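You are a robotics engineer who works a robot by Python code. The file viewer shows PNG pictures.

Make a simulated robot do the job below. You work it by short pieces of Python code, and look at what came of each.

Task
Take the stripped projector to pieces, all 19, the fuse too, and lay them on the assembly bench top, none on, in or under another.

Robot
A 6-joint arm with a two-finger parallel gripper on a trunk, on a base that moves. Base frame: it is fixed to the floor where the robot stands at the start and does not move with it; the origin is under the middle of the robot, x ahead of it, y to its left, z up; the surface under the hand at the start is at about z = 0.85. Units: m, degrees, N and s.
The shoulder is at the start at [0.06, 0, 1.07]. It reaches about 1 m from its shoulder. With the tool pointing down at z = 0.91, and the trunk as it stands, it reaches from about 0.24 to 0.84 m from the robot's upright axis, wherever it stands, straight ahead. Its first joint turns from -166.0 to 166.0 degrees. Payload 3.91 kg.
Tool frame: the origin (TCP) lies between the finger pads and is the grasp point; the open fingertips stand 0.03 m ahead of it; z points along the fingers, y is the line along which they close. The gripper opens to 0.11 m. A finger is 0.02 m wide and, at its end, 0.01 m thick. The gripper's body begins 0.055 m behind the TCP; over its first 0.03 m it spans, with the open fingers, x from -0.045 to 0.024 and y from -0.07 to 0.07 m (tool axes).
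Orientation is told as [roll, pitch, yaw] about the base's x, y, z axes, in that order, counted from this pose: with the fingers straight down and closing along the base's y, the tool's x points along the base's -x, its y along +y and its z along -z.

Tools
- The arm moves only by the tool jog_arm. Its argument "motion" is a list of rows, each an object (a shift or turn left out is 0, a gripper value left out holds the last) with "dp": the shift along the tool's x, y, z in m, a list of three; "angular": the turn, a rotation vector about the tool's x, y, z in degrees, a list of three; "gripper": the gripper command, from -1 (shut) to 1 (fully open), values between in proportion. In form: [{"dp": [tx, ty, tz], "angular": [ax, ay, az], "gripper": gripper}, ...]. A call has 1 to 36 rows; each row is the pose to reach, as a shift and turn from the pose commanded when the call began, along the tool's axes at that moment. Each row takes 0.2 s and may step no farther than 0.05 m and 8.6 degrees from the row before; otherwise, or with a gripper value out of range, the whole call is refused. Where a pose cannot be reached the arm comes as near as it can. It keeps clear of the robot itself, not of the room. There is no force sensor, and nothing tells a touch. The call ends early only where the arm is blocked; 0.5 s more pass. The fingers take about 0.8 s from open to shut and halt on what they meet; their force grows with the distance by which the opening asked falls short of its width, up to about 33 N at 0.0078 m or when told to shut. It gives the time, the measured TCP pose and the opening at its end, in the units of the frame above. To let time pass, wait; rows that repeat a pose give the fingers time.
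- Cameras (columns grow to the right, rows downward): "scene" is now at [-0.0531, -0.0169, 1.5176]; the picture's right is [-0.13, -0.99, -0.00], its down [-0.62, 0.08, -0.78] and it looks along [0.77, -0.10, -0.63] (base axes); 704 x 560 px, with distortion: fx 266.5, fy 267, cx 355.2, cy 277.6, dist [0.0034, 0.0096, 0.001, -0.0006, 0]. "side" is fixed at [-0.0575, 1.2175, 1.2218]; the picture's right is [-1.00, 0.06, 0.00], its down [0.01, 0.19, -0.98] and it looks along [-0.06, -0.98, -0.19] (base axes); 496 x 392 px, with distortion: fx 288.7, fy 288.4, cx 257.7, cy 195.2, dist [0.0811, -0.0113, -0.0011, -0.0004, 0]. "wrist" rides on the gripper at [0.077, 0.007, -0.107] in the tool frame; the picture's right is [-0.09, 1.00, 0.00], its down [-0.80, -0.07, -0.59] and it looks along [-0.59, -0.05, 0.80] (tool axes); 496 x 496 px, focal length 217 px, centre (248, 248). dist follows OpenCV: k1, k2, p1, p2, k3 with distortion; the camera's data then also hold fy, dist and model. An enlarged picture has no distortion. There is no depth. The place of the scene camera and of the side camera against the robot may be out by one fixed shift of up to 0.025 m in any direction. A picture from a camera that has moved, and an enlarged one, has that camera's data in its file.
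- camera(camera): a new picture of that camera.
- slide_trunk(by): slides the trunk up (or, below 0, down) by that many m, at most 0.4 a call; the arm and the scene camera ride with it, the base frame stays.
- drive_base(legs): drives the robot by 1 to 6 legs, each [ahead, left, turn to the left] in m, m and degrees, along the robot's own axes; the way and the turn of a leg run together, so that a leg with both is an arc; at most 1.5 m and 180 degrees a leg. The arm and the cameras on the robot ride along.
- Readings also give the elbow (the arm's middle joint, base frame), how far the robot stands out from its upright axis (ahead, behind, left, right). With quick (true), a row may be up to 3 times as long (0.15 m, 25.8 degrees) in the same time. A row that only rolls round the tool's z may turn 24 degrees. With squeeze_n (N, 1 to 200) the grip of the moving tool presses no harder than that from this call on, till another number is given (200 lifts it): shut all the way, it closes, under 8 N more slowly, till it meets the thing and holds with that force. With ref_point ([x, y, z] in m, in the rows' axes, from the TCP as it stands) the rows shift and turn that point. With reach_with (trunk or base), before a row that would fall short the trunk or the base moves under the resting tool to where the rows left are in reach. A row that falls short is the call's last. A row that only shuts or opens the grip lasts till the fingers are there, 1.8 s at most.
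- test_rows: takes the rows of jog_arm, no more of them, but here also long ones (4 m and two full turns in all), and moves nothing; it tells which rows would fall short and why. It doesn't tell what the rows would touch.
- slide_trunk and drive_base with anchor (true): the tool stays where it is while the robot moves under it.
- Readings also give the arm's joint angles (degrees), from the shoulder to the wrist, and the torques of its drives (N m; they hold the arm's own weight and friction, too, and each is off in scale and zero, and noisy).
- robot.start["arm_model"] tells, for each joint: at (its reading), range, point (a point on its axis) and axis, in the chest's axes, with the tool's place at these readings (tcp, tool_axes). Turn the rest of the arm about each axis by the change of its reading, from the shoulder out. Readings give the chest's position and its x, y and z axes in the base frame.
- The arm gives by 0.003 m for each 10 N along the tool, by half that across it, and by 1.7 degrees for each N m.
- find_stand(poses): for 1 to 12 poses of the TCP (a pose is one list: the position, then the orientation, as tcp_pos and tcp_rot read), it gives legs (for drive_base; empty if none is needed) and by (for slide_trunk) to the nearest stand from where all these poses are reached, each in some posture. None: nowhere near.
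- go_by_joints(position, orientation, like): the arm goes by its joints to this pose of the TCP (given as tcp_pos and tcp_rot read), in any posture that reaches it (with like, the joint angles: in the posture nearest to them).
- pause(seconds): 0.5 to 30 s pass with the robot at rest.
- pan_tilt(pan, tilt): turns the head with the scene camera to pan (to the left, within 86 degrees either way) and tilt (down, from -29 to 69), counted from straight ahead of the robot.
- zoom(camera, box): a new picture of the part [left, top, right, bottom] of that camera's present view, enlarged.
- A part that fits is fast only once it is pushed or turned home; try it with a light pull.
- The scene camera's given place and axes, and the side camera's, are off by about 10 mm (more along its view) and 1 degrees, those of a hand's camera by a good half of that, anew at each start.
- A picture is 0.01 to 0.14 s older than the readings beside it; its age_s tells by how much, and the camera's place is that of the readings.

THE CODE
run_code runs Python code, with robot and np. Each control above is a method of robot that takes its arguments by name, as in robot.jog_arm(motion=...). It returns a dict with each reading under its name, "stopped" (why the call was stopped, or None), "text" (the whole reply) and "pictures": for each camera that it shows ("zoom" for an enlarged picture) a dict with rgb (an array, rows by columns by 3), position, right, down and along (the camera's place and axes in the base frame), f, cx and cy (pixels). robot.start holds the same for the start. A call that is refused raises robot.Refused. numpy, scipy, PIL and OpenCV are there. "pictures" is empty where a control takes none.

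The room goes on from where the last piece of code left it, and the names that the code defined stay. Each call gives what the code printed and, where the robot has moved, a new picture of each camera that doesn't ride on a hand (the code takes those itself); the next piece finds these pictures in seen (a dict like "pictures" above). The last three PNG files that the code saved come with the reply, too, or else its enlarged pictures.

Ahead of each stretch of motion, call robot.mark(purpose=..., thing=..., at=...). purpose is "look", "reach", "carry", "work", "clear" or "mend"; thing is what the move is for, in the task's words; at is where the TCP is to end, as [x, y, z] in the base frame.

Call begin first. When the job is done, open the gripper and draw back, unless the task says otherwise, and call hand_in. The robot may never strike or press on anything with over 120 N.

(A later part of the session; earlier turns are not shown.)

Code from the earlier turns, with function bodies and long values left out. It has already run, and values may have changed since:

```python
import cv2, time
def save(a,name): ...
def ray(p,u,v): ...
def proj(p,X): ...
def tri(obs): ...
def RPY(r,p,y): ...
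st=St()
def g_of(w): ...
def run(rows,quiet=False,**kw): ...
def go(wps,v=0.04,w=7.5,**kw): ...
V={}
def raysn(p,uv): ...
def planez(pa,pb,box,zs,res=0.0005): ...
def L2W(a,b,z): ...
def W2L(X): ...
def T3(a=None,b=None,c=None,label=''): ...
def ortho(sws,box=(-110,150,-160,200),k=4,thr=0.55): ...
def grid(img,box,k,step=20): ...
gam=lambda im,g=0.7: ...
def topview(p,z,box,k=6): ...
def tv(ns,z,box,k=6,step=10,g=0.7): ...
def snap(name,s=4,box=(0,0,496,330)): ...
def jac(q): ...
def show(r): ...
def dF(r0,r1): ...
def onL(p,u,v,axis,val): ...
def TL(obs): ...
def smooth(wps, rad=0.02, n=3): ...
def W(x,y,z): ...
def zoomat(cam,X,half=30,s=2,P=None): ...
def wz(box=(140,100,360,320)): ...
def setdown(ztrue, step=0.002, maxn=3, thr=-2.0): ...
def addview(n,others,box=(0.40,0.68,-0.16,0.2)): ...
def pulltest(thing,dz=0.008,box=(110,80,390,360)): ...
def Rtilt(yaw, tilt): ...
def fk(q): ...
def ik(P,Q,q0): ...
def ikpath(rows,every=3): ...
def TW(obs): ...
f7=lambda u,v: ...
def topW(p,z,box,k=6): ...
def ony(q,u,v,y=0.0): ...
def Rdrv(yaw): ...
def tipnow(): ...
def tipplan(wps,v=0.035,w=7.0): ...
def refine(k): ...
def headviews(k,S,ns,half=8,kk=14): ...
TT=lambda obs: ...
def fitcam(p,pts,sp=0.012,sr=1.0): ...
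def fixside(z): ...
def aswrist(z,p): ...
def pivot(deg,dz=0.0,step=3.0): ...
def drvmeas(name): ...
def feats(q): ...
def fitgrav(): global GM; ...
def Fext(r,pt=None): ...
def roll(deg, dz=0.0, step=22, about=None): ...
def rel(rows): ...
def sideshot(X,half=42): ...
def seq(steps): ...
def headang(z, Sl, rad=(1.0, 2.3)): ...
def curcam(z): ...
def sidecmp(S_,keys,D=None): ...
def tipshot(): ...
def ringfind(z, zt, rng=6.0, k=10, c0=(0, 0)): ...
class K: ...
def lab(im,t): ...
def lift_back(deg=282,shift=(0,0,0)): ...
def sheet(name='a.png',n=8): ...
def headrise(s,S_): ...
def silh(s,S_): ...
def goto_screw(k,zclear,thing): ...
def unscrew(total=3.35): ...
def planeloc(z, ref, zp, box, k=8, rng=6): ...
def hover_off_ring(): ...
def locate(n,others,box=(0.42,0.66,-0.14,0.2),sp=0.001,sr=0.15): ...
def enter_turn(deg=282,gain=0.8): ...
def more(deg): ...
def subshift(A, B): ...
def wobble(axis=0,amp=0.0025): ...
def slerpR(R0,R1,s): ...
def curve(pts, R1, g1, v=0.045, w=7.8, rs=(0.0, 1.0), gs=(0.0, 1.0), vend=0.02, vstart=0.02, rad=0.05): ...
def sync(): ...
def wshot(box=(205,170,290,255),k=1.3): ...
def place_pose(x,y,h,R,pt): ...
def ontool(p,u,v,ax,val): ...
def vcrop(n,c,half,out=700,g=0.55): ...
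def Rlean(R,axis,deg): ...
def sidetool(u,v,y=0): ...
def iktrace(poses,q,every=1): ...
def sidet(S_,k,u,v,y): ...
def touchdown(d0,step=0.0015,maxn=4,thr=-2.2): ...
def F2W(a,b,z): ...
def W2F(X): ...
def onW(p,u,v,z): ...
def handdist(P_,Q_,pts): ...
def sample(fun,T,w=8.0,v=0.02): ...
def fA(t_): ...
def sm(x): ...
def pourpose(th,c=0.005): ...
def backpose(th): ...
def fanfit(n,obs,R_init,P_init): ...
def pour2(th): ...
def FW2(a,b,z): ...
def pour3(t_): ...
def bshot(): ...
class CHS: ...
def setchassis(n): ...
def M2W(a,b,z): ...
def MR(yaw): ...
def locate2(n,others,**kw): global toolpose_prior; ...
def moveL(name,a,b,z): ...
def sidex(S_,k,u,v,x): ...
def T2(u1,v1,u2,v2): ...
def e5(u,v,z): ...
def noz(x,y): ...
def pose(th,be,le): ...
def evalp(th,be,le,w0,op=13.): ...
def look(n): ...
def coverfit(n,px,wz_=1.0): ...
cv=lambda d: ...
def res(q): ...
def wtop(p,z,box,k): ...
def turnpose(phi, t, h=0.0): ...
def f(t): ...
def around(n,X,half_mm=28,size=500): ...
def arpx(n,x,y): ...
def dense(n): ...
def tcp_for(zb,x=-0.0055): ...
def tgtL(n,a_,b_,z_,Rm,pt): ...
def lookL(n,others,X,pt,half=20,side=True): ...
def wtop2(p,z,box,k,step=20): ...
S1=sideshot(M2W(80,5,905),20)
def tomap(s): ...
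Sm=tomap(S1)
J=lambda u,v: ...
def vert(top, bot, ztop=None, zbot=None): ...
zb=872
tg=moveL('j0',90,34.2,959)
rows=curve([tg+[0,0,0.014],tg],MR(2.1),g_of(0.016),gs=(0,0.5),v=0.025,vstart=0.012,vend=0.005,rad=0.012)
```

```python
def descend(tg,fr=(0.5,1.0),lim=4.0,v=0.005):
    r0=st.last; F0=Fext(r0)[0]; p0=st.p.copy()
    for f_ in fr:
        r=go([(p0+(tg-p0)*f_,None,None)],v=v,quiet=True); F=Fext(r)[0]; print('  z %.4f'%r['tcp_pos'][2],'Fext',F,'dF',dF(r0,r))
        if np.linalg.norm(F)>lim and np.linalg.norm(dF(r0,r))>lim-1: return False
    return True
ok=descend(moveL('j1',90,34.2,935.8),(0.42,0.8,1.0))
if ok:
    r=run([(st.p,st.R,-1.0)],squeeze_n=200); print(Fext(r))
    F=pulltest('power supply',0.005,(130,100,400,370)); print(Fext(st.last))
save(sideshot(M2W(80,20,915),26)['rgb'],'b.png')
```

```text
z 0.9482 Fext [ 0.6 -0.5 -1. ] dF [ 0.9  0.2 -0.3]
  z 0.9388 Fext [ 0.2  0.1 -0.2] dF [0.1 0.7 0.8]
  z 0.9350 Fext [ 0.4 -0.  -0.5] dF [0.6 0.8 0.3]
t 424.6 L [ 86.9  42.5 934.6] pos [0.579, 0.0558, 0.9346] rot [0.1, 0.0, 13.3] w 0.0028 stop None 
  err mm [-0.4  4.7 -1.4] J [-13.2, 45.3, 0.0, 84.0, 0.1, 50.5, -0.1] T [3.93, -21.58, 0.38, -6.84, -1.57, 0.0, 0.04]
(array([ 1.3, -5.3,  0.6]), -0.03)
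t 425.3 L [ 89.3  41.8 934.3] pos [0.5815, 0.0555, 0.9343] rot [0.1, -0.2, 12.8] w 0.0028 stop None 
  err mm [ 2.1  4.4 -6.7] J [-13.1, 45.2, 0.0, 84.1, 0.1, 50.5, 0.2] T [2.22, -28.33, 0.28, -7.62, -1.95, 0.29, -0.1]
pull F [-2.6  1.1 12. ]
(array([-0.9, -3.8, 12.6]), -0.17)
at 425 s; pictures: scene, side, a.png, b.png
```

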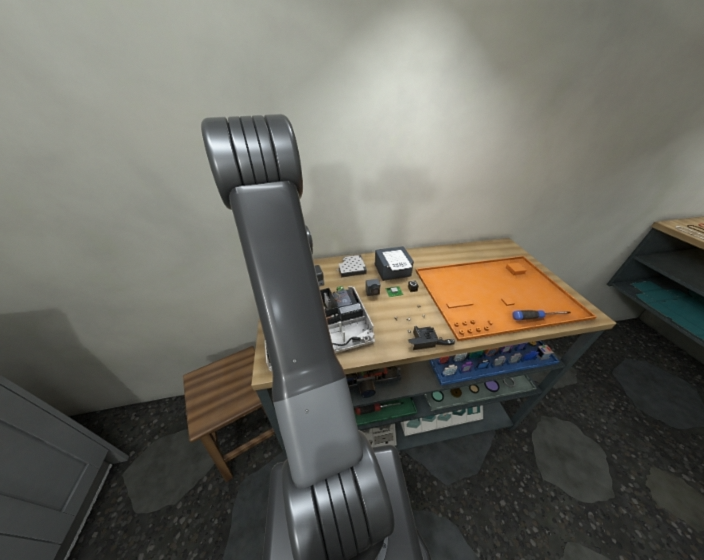

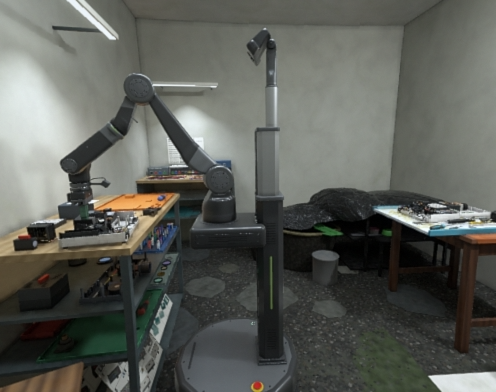

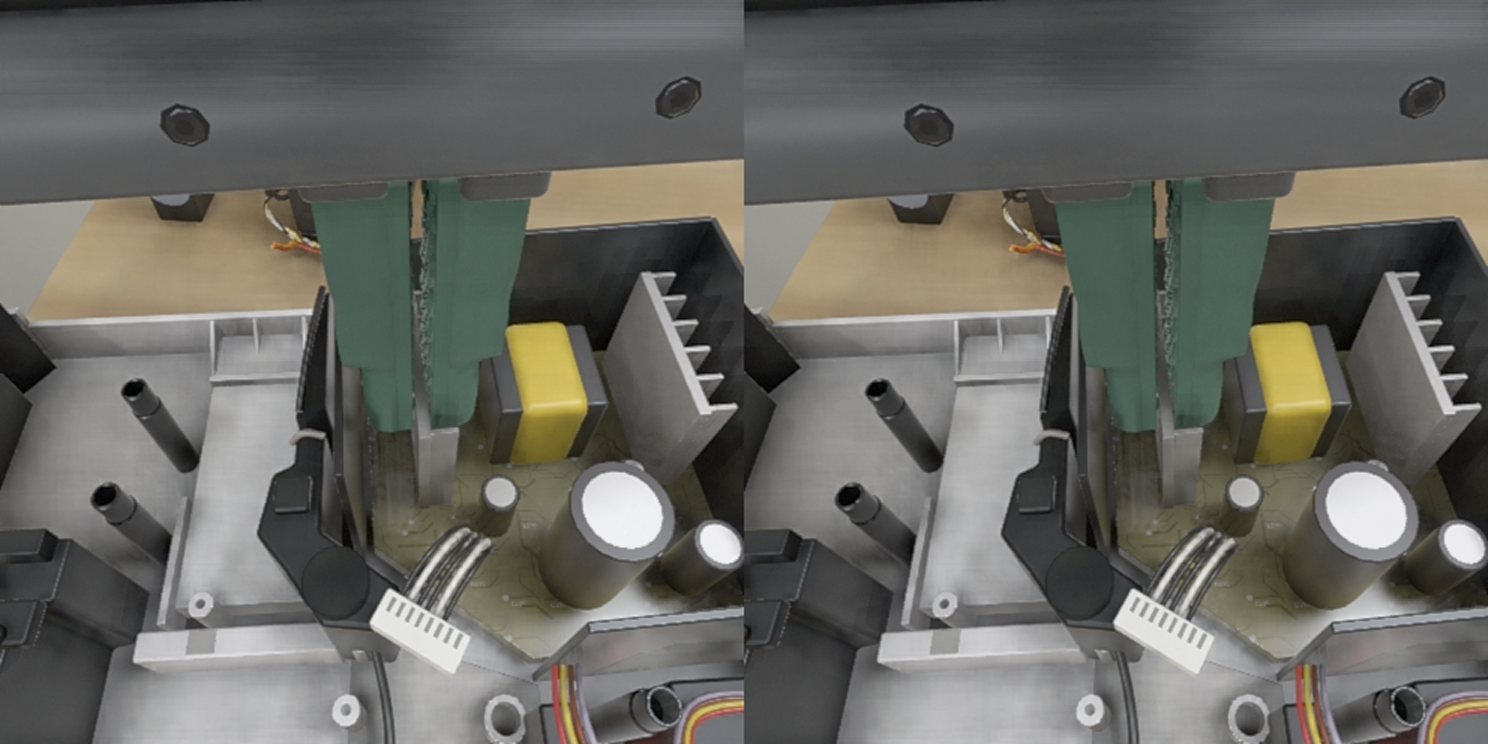

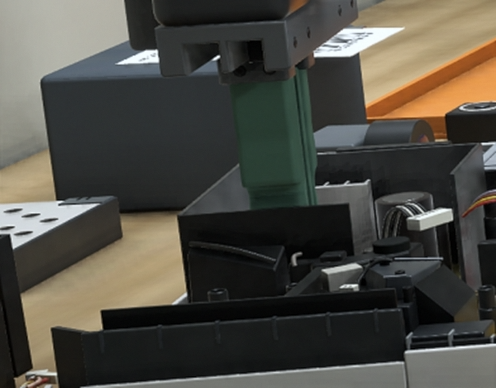

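```python
S2=sideshot(M2W(80,5,905),20)
A_=S1['rgb'].astype(np.float32).mean(2); B_=S2['rgb'].astype(np.float32).mean(2)
def shift(A_,B_,box):
    l,t,r_,b_=box; a=A_[t:b_,l:r_]; b=B_[t:b_,l:r_]; Mx=np.eye(2,3,dtype=np.float32)
    cc,Mx=cv2.findTransformECC(a,b,Mx,cv2.MOTION_TRANSLATION,(3,100,1e-5),None,3); return Mx[:,2].round(2),round(cc,3)
print('px per mm',S2['f']/1.15/1000)
for n,bx in dict(louvre=(10,300,440,385),cap=(395,165,490,260),shield=(0,170,80,270),box=(0,10,120,60),wall=(135,195,200,330)).items(): print(n,shift(A_,B_,bx))
save(cv2.resize(gam(np.hstack([S1['rgb'],S2['rgb']]),0.55),None,fx=1.6,fy=1.6,interpolation=cv2.INTER_CUBIC),'a.png')
```

```text
px per mm 3.151913043478261
louvre (array([-2.67, -2.44], dtype=float32), 0.982)
cap (array([-0.21, -1.69], dtype=float32), 0.986)
shield (array([-0.06,  0.02], dtype=float32), 0.999)
box (array([-4.05,  0.2 ], dtype=float32), 0.998)
wall (array([-0.08, -2.24], dtype=float32), 0.995)
at 425 s; pictures: a.png
```

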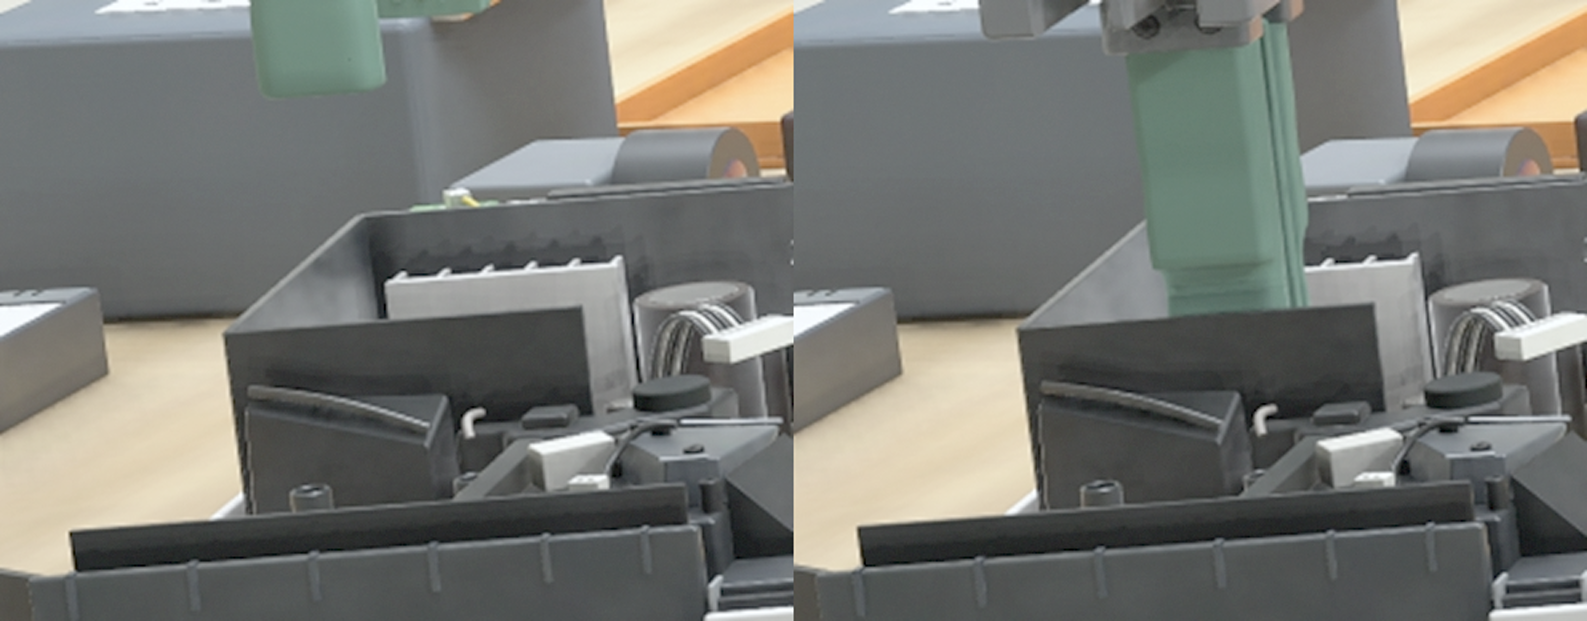

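```python
robot.mark(purpose='clear',thing='power supply',at=[float(x) for x in M2W(90,34.4,965)])
r=run([(st.p+[0,0.001,-0.003],st.R,-1.0),(st.p+[0,0.0015,-0.0052],st.R,-1.0),(st.p+[0,0.001,-0.0052],st.R,g_of(0.013))]); print(Fext(r))
box=(0,145,-135,-35)
save(np.hstack([tv(['i0'],908,box,6),tv(['j0'],908,box,6),tv(['w1'],908,box,6)]),'a.png')
```

```text
t 426.4 L [ 89.5  41.8 934.5] pos [0.5817, 0.0556, 0.9345] rot [0.0, 0.0, 13.3] w 0.0126 stop None 
  err mm [ 2.3  3.5 -1.3] J [-13.2, 45.4, 0.0, 83.8, -0.1, 50.8, -0.1] T [-0.78, -21.85, 0.13, -6.41, -0.68, 0.08, 0.04]
(array([-0.7,  1.6,  1.6]), -0.03)
at 426 s; pictures: scene, side, a.png
```

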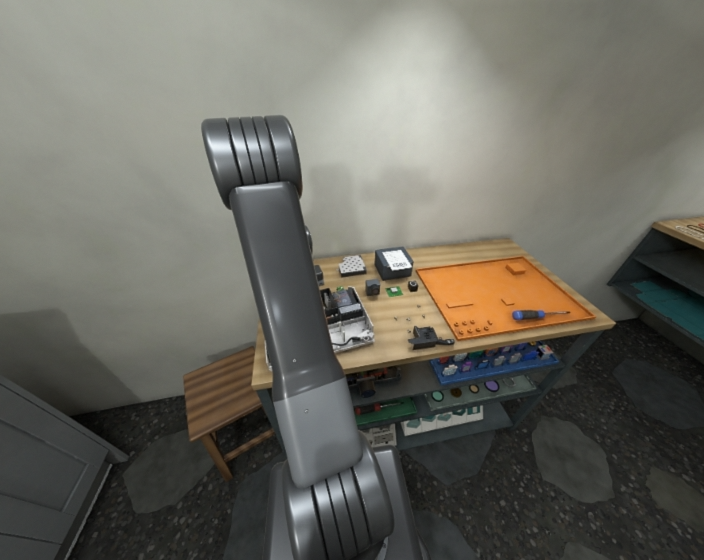

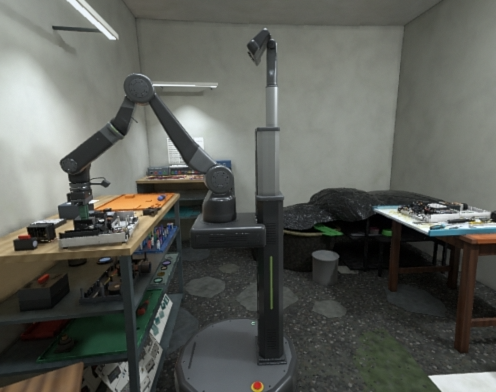

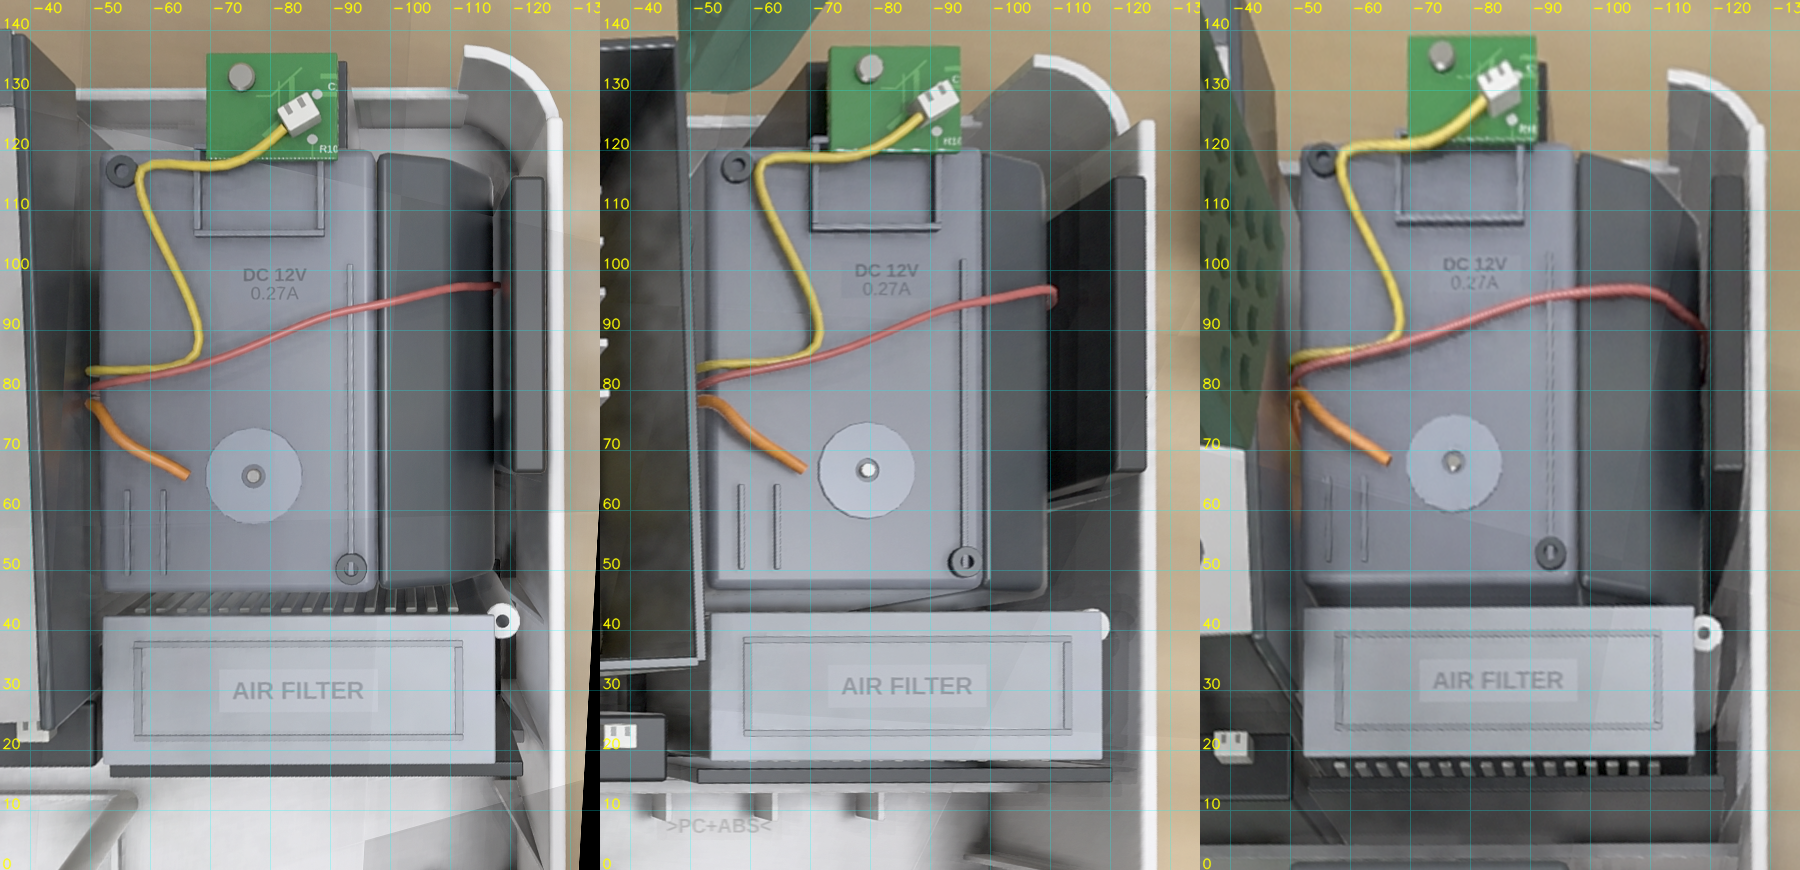

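```python
def triTV(ns,pts,z,box,k):
    wpx=int(round((box[3]-box[2])*k)); obs=[]
    for i,(n,q) in enumerate(zip(ns,pts)):
        if q is None: continue
        X=L2W(box[1]-q[1]/k,box[3]-(q[0]-i*wpx)/k,z); obs.append((V[n],*proj(V[n],[X])[0]))
    X,e=tri(obs); return np.round(W2L(X),1),np.round(np.array(e)*1000,1)
ns=['i0','j0','w1']
for n,q in dict(capRL=[(104,617),(711,613),(1305,607)],capRR=[(495,616),(1102,612),(1694,606)],capFR=[(495,763),(1102,759),(1694,754)],capFL=[(104,764),(711,760),(1304,755)],
 plateR=[(522,775),(1111,781),(1723,787)],hub=[(253,476),(867,470),(1454,463)],blRR=[(351,568),(964,561),(1550,552)],blRL=[(121,171),(736,166),(1322,160)],pcbRL=[(207,54),(829,47),(1408,36)],pcbRR=[(337,53),(960,46),(1536,36)],
 post=[(502,621),None,(1704,633)],rplateR=[(544,178),(1145,177),(1744,176)],rplateF=[(545,472),(1146,470),(1743,469)],wall=[(561,120),(1154,121),(1764,127)],conn=[(299,114),(937,98),(1498,80)],org=[(188,475),(805,470),(1390,461)]).items(): print(n,*triTV(ns,q,908,box,6))
```

```text
capRL [ 42.7 -53.  910.1] [0.1 0.1 0.2]
capRR [  42.9 -117.3  910.2] [0.  0.1 0.1]
capFR [  18.6 -117.3  910. ] [0. 0. 0.]
capFL [ 18.4 -52.9 909.9] [0.1 0.  0.1]
plateR [  14.7 -122.3  905.1] [0.1 0.1 0.1]
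hub [ 65.9 -77.8 911.5] [0.1 0.1 0.1]
blRR [ 51.  -93.6 911.8] [0.1 0.1 0.1]
blRL [115.5 -56.3 911.7] [0.  0.1 0.1]
pcbRL [133.9 -70.7 913.8] [0.1 0.1 0.1]
pcbRR [133.8 -91.6 914.1] [0.  0.  0.1]
post [  40.8 -119.   905. ] [0. 0.]
rplateR [ 115.3 -125.6  908.4] [0.1 0.  0.1]
rplateF [  66.5 -125.6  908.7] [0.2 0.1 0.1]
wall [ 125.9 -129.1  905.5] [0.2 0.2 0.1]
conn [123.1 -85.9 918.2] [0.3 0.3 0.1]
org [ 66.  -67.4 912. ] [0.2 0.1 0.1]
at 426 s; pictures: none, as the robot has not moved
```

```python
r=run([(st.p+[0,0,0.010],st.R,st.g),(st.p+[0,0,0.024],st.R,st.g)],quiet=True) if False else None
robot.mark(purpose='reach',thing='air filter',at=[float(x) for x in M2W(20.5,-85.1,936.5)])
tg=M2W(19.5,-85.1,956)+[-0.001,-0.002,0]
rows=curve([st.p+[0,0,0.042],tg+[0.005,0.01,0.018],tg],MR(0),g_of(0.071),rs=(0.25,0.8),gs=(0.22,0.6),v=0.04,vstart=0.008,vend=0.008,rad=0.016)
for r_ in rows: print(np.round(W2L(CHS.R@r_[0]+CHS.t),1),round((r_[2]+1)*55,1))
```

```text
[ 90.1  32.9 950.2] 13.0
[ 86.7  27.1 975.6] 14.5
[ 67.9  -4.9 976.5] 45.6
[ 48.8 -37.4 975.4] 71.0
[ 32.6 -64.9 974.4] 71.0
[ 22.2 -81.5 966.3] 71.0
[ 18.1 -86.9 956. ] 71.0
at 426 s; pictures: none, as the robot has not moved
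```

```python
r=run(rows)
lookL('k0',['j0','i0','g0','w1','b2'],L2W(20.5,-85.1,910),[0,0,0.03],half=60)
setchassis('k0')
```

```text
t 428.5 L [ 20.1 -81.4 956.2] pos [0.5328, -0.0771, 0.9562] rot [0.2, 0.1, 10.9] w 0.0708 stop None 
  err mm [1.6 1.9 0.2] J [1.5, 39.2, 0.0, 91.5, 0.3, 49.4, -12.5] T [0.42, -19.48, 0.56, -5.79, -0.74, 0.02, 0.06]
k0 [61, 54, 106, 154, 69] shift [-1.3  1.4 -0.4] [ 0.01 -0.06  0.61] tool L [ 18.4 -83.1 956. ] [ 0.2  -0.02  9.86] cmd L [ 18.2 -83.  956. ]
target in tool [-2.1 -2.2 46. ]
chassis turned 1.0 centre moved [-1.2  2.3  0. ]
at 428 s; pictures: scene, side, b.png, a.png
```

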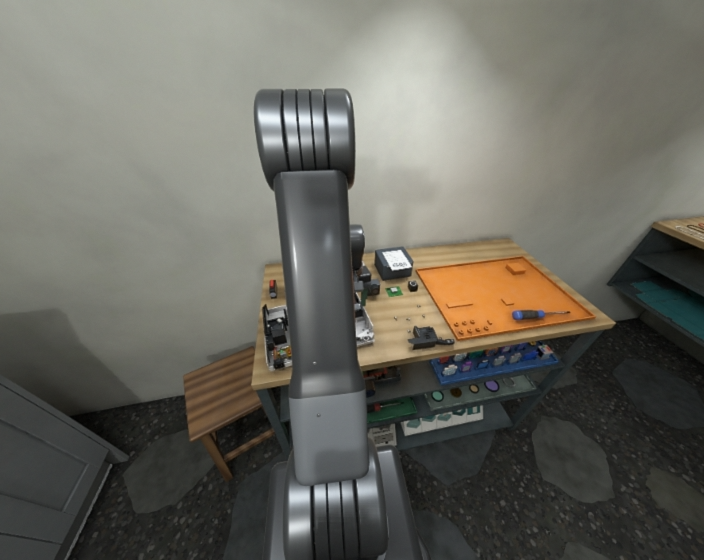

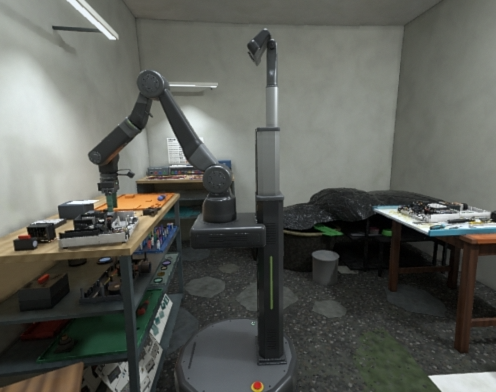

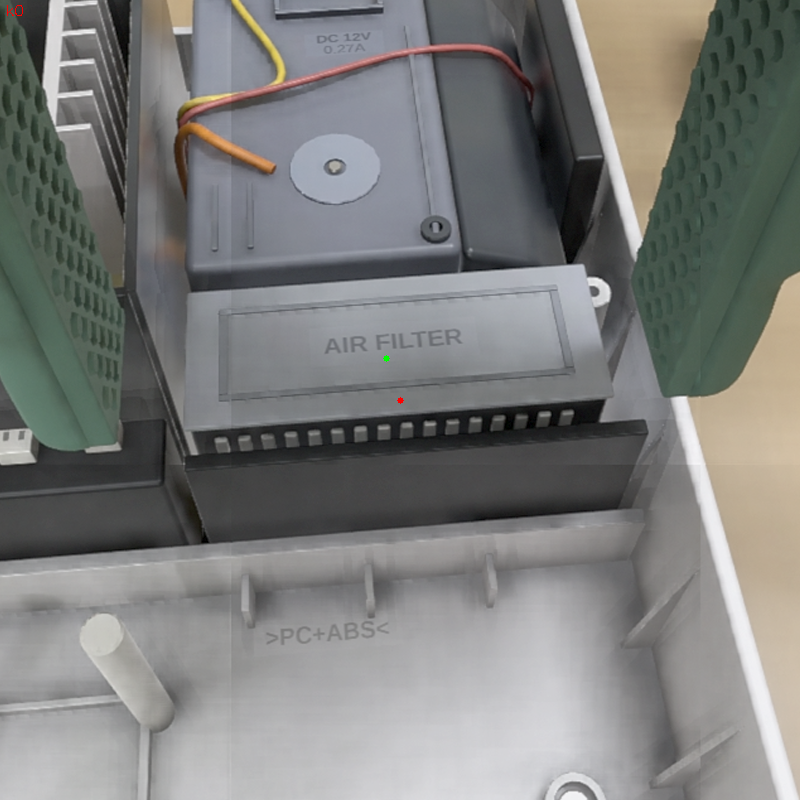

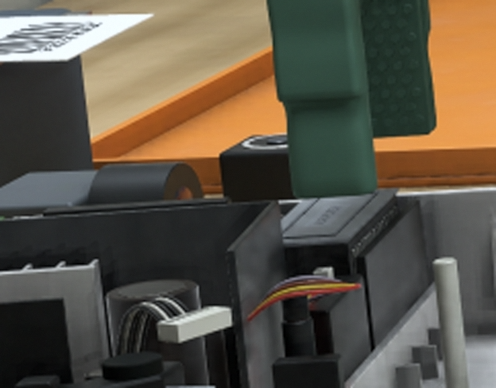

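```python
tg=moveL('k0',20.0,-85.2,937.0)
r=run([(st.p+(tg-st.p)*[1,1,0.25],MR(0),st.g),(st.p+(tg-st.p)*[1,1,0.6],MR(0),st.g)]); print(Fext(r))
ok=descend(tg,(0.6,1.0),lim=3.5,v=0.004)
lookL('k1',['k0','g0','i0'],L2W(20.5,-85.1,910),[0,0,0.03],half=60)
```

```text
t 429.3 L [ 20.4 -82.3 944.8] pos [0.5333, -0.078, 0.9448] rot [0.4, 0.1, 10.3] w 0.0708 stop None 
  err mm [0.1 2.8 0.2] J [1.7, 40.6, 0.0, 91.5, 0.3, 48.1, -12.3] T [0.98, -20.64, 0.13, -4.91, -0.78, -0.08, 0.08]
(array([ 0. , -0.4,  0.1]), 0.01)
  z 0.9397 Fext [ 0.5 -0.1  0.4] dF [0.8 0.3 0.1]
  z 0.9376 Fext [ 1.6 -0.7 -3.1] dF [ 1.7 -0.6 -3.6]
k1 [504, 75, 28] shift [ 0.2 -0.1 -0.2] [ 0.07 -0.04 -0.07] tool L [ 21.4 -85.8 936.9] [0.26 0.07 9.24] cmd L [ 19.8 -85.  937. ]
target in tool [ 0.9  0.5 26.9]
at 431 s; pictures: scene, side, b.png, a.png
```

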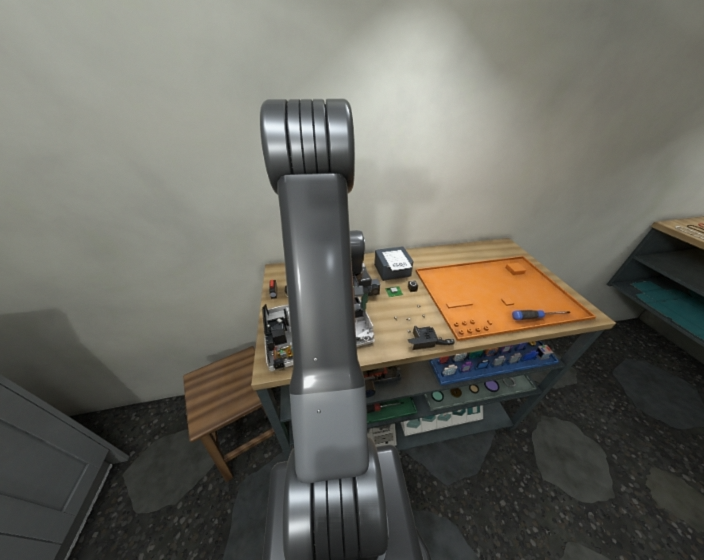

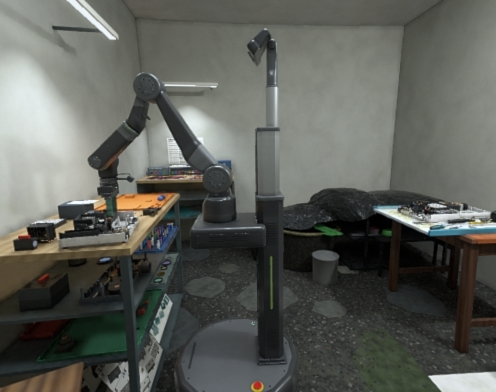

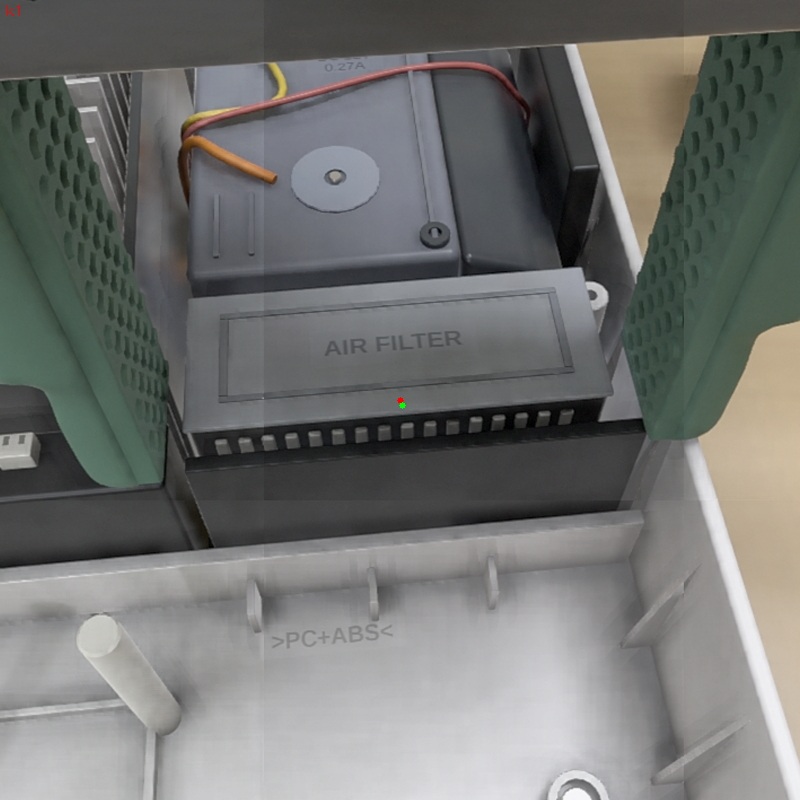

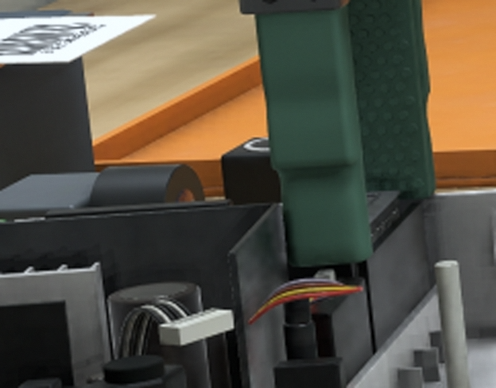

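```python
r=run([(st.p+[-0.0005,0,0.0005],st.R,-1.0)],squeeze_n=22); print(Fext(r))
F=pulltest('air filter',0.004,(110,100,390,330)); print(Fext(st.last))
save(sideshot(M2W(30,-85,915),20)['rgb'],'b.png')
```

```text
t 431.5 L [ 21.6 -83.1 936.7] pos [0.5346, -0.0786, 0.9367] rot [0.1, 0.2, 10.2] w 0.064 stop None 
  err mm [ 1.9  2.2 -0.8] J [1.7, 41.5, 0.0, 91.4, 0.1, 47.2, -12.1] T [2.59, -19.3, 0.37, -4.77, -0.92, -0.08, -0.05]
(array([ 0.1, -2.8, -2.7]), -0.12)
t 432.1 L [ 20.6 -82.6 939.5] pos [0.5335, -0.0783, 0.9395] rot [0.2, 0.3, 10.2] w 0.0636 stop None 
  err mm [ 0.8  2.5 -2. ] J [1.8, 41.2, 0.0, 91.4, 0.2, 47.6, -12.2] T [1.19, -20.83, 0.67, -5.48, -0.86, 0.05, 0.13]
pull F [-0.4  1.9  3.8]
(array([-0.4, -0.6,  1.5]), 0.06)
at 432 s; pictures: scene, side, a.png, b.png
```

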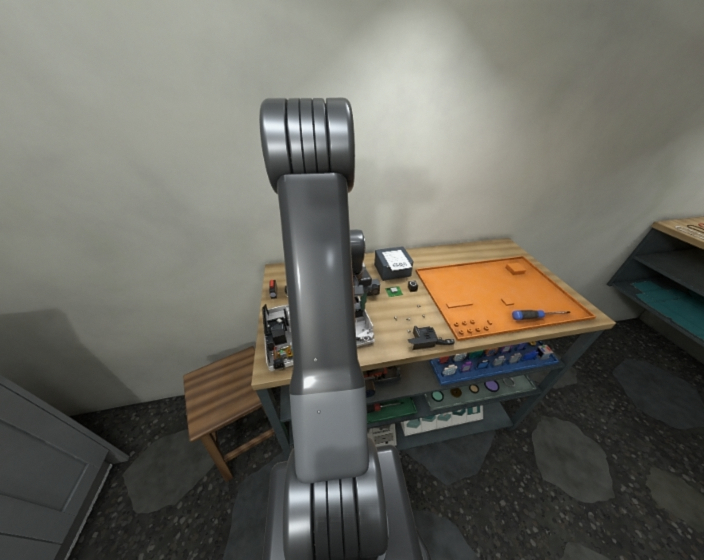

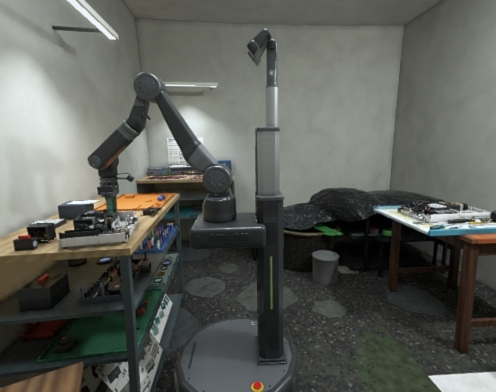

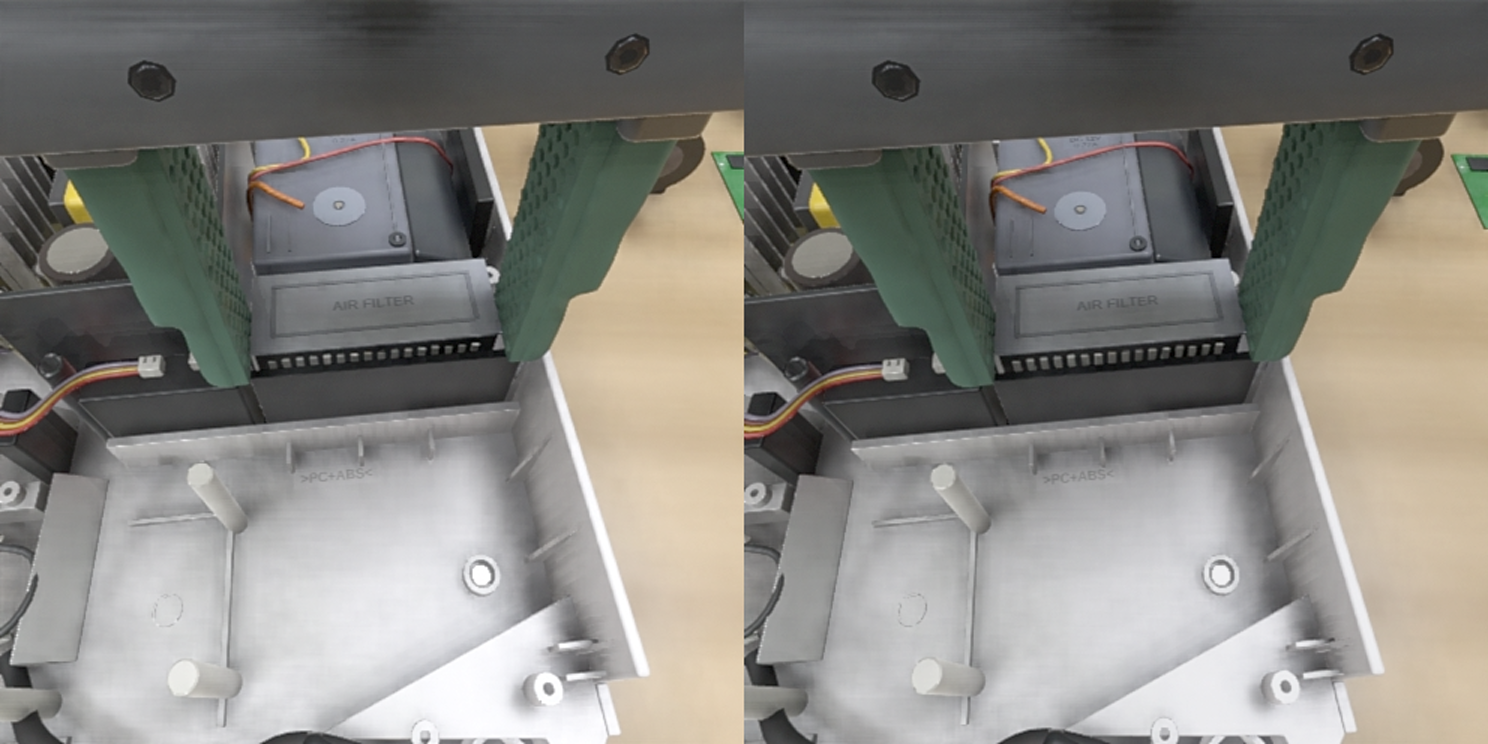

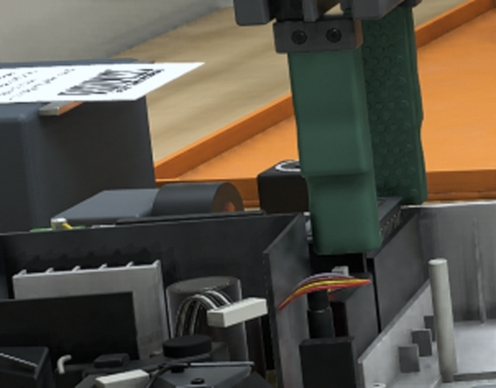

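```python
robot.mark(purpose='carry',thing='air filter',at=[0.72,0.0,0.92])
pz=st.p.copy()
r=run([(pz+[0,0,z],st.R,-1.0) for z in(0.005,0.012,0.021,0.031,0.041,0.050)]); print(Fext(r))
p=snap('k2',box=(0,0,496,400)); locate2('k2',['k0','i0','j0','w1'])
save(gam(p['rgb'][100:1200,450:1550]),'a.png')
S1=sideshot(M2W(30,-85,935),22); save(cv2.resize(gam(S1['rgb'],0.6),None,fx=2,fy=2,interpolation=cv2.INTER_CUBIC),'b.png')
```

```text
t 433.7 L [ 21.7 -84.7 990.7] pos [0.535, -0.0801, 0.9907] rot [0.1, 0.3, 10.2] w 0.0636 stop None 
  err mm [ 2.3  0.7 -0.8] J [1.8, 36.2, 0.0, 89.5, 0.1, 54.6, -12.1] T [0.46, -19.25, 0.36, -6.72, -0.8, 0.08, 0.1]
(array([-0.4,  0.3,  1.4]), 0.03)
k2 [409, 41, 50, 219] shift [ 0.5  0.9 -0.3] [ 0.06 -0.   -0.01] tool L [ 20.5 -86.4 989.7] [0.13 0.27 9.23] cmd L [ 19.3 -85.  991.5]
at 434 s; pictures: scene, side, a.png, b.png
```

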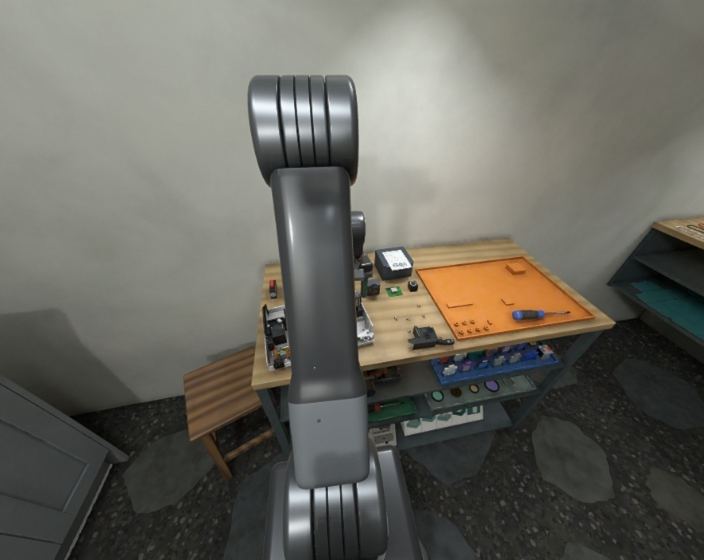

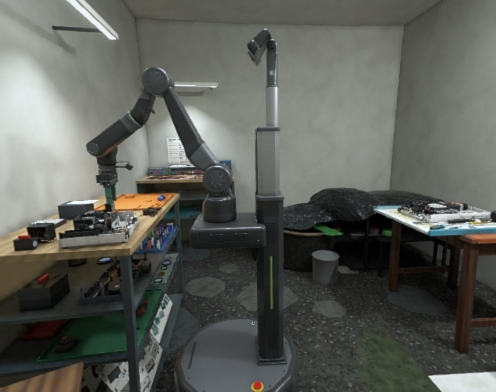

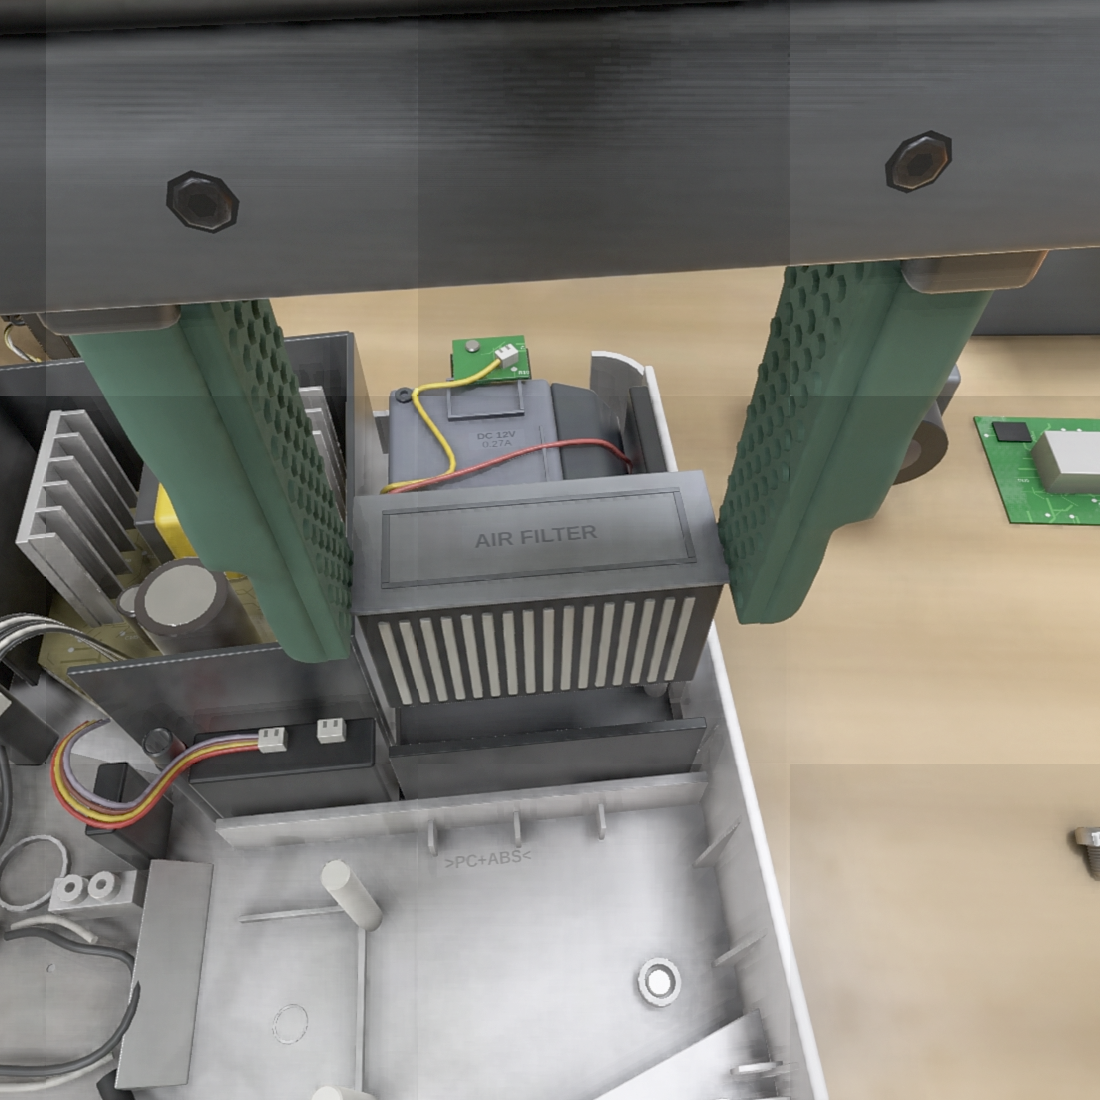

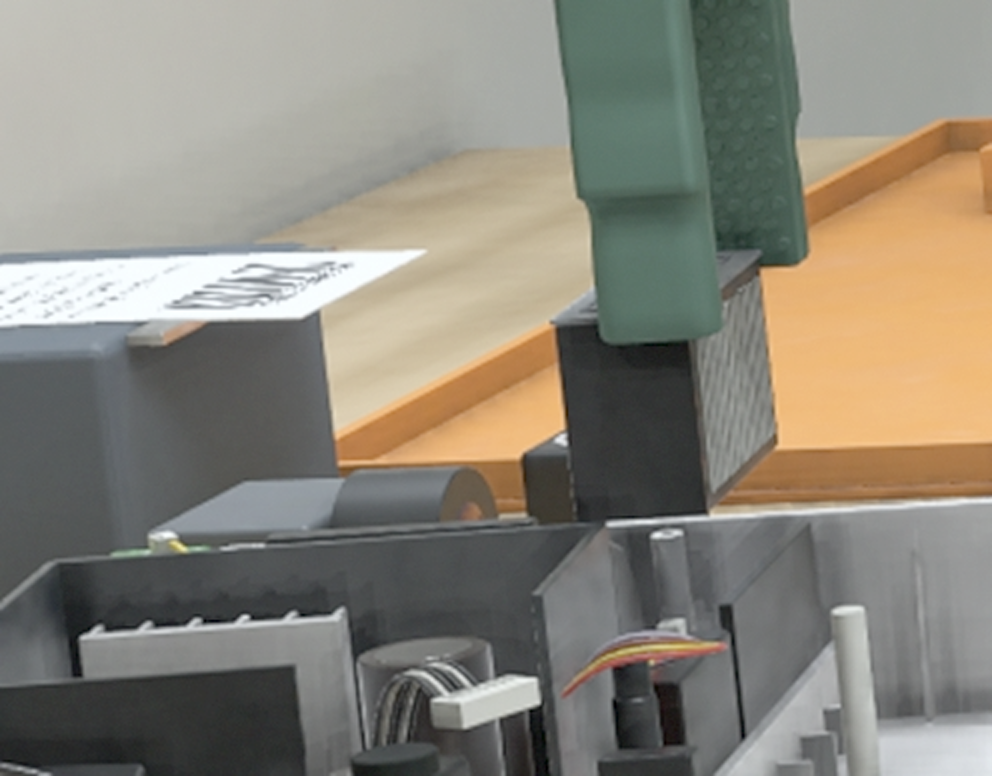

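```python
Pl=W(0.712,-0.092,0.9125)
robot.mark(purpose='carry',thing='air filter',at=[float(x) for x in Pl])
rows=curve([st.p+[0.02,-0.002,0.012],W(0.705,-0.092,0.995),Pl+[0,0,0.03],Pl+[0,0,0.008]],RPY(0,0,5),-1.0,rs=(0.1,0.7),v=0.035,vstart=0.012,vend=0.006,rad=0.025)
r=run(rows); print(Fext(r))
p=snap('k3',box=(0,0,496,400),s=2); save(gam(p['rgb']),'b.png'); save(sideshot(Pl+[0,0,-0.04],24)['rgb'],'a.png')
```

```text
t 435.8 L [ 196.5 -121.2  917.3] pos [0.7133, -0.0882, 0.9173] rot [0.0, 0.1, 5.0] w 0.0636 stop None 
  err mm [ 1.3  3.8 -3.2] J [2.0, 60.7, 0.0, 54.7, 0.0, 64.6, -7.0] T [0.29, -28.22, 0.63, -7.64, -1.04, -0.03, 0.01]
(array([ 0.1, -0.2,  1. ]), -0.06)
at 436 s; pictures: scene, side, b.png, a.png
```

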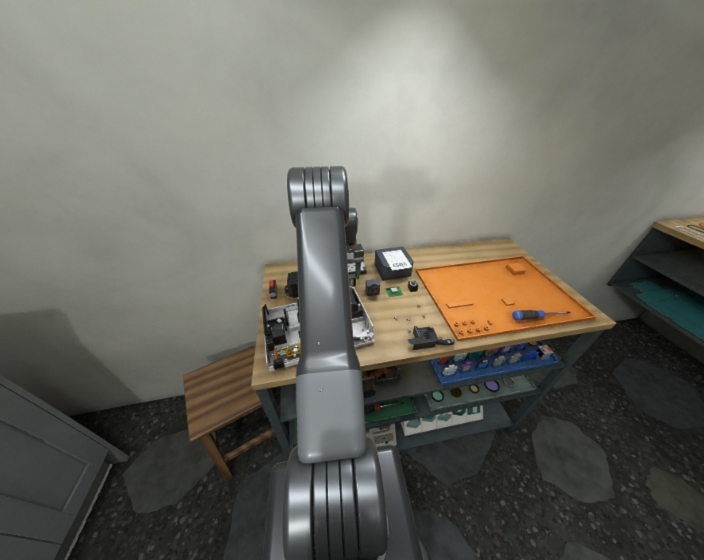

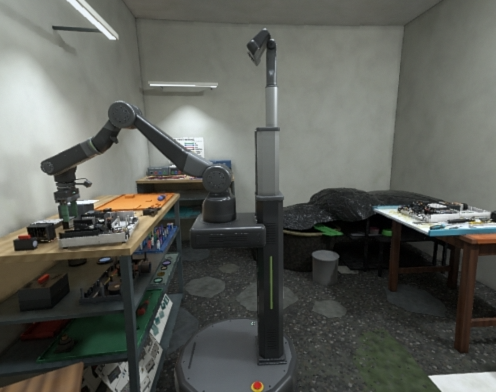

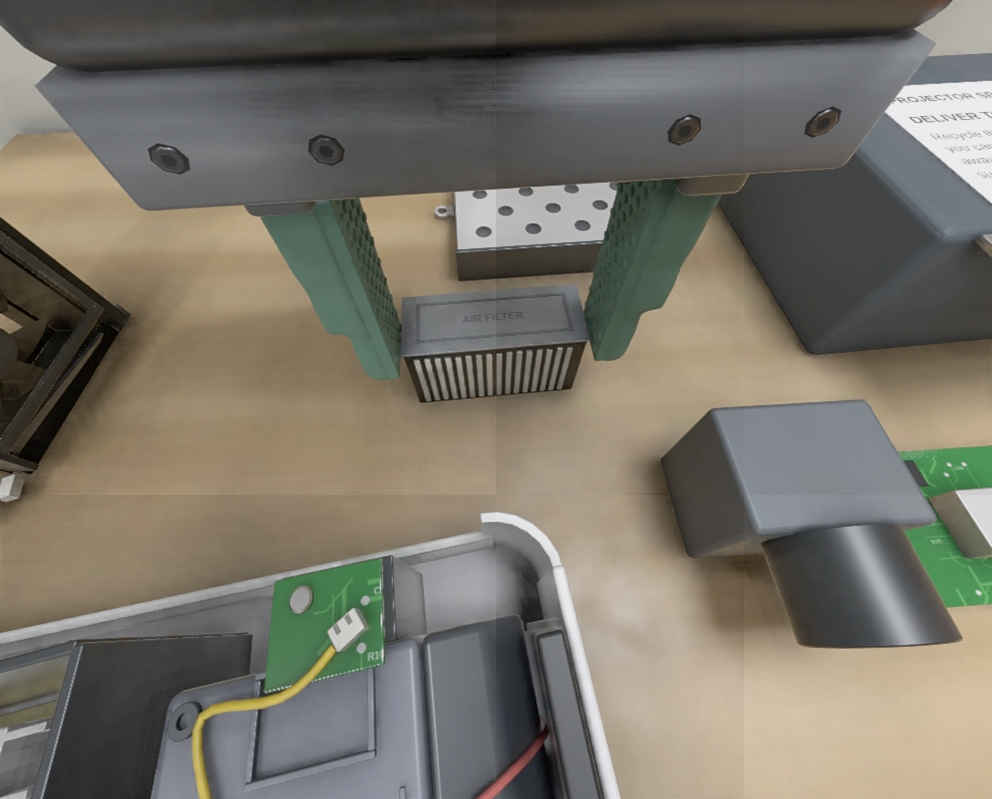

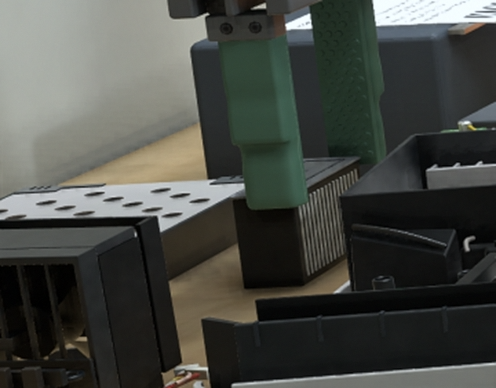

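```python
p=snap('k3',box=(0,0,496,400)); locate2('k3',['i0','j0','k2','w1'])
ok=touchdown(0.0035,step=0.0013,maxn=3,thr=-2.0); print(ok)
box=(25,150,-140,-40)
save(np.hstack([tv(['k3'],906,box,7),tv(['i1' if False else 'i0'],906,box,7)]),'a.png')
```

```text
k3 [18, 13, 9, 8] shift [ 1.6 -0.1 -0.8] [-0.05 -0.03 -0.01] tool L [ 195.1 -126.7  916.8] [-0.07  0.07  3.97] cmd L [ 194.6 -124.7  920.5]
  read z 0.9177 F [ 0.4 -0.3 -5. ] [0.1, 0.1, 5.0] 0.0636
True
at 437 s; pictures: scene, side, a.png
```

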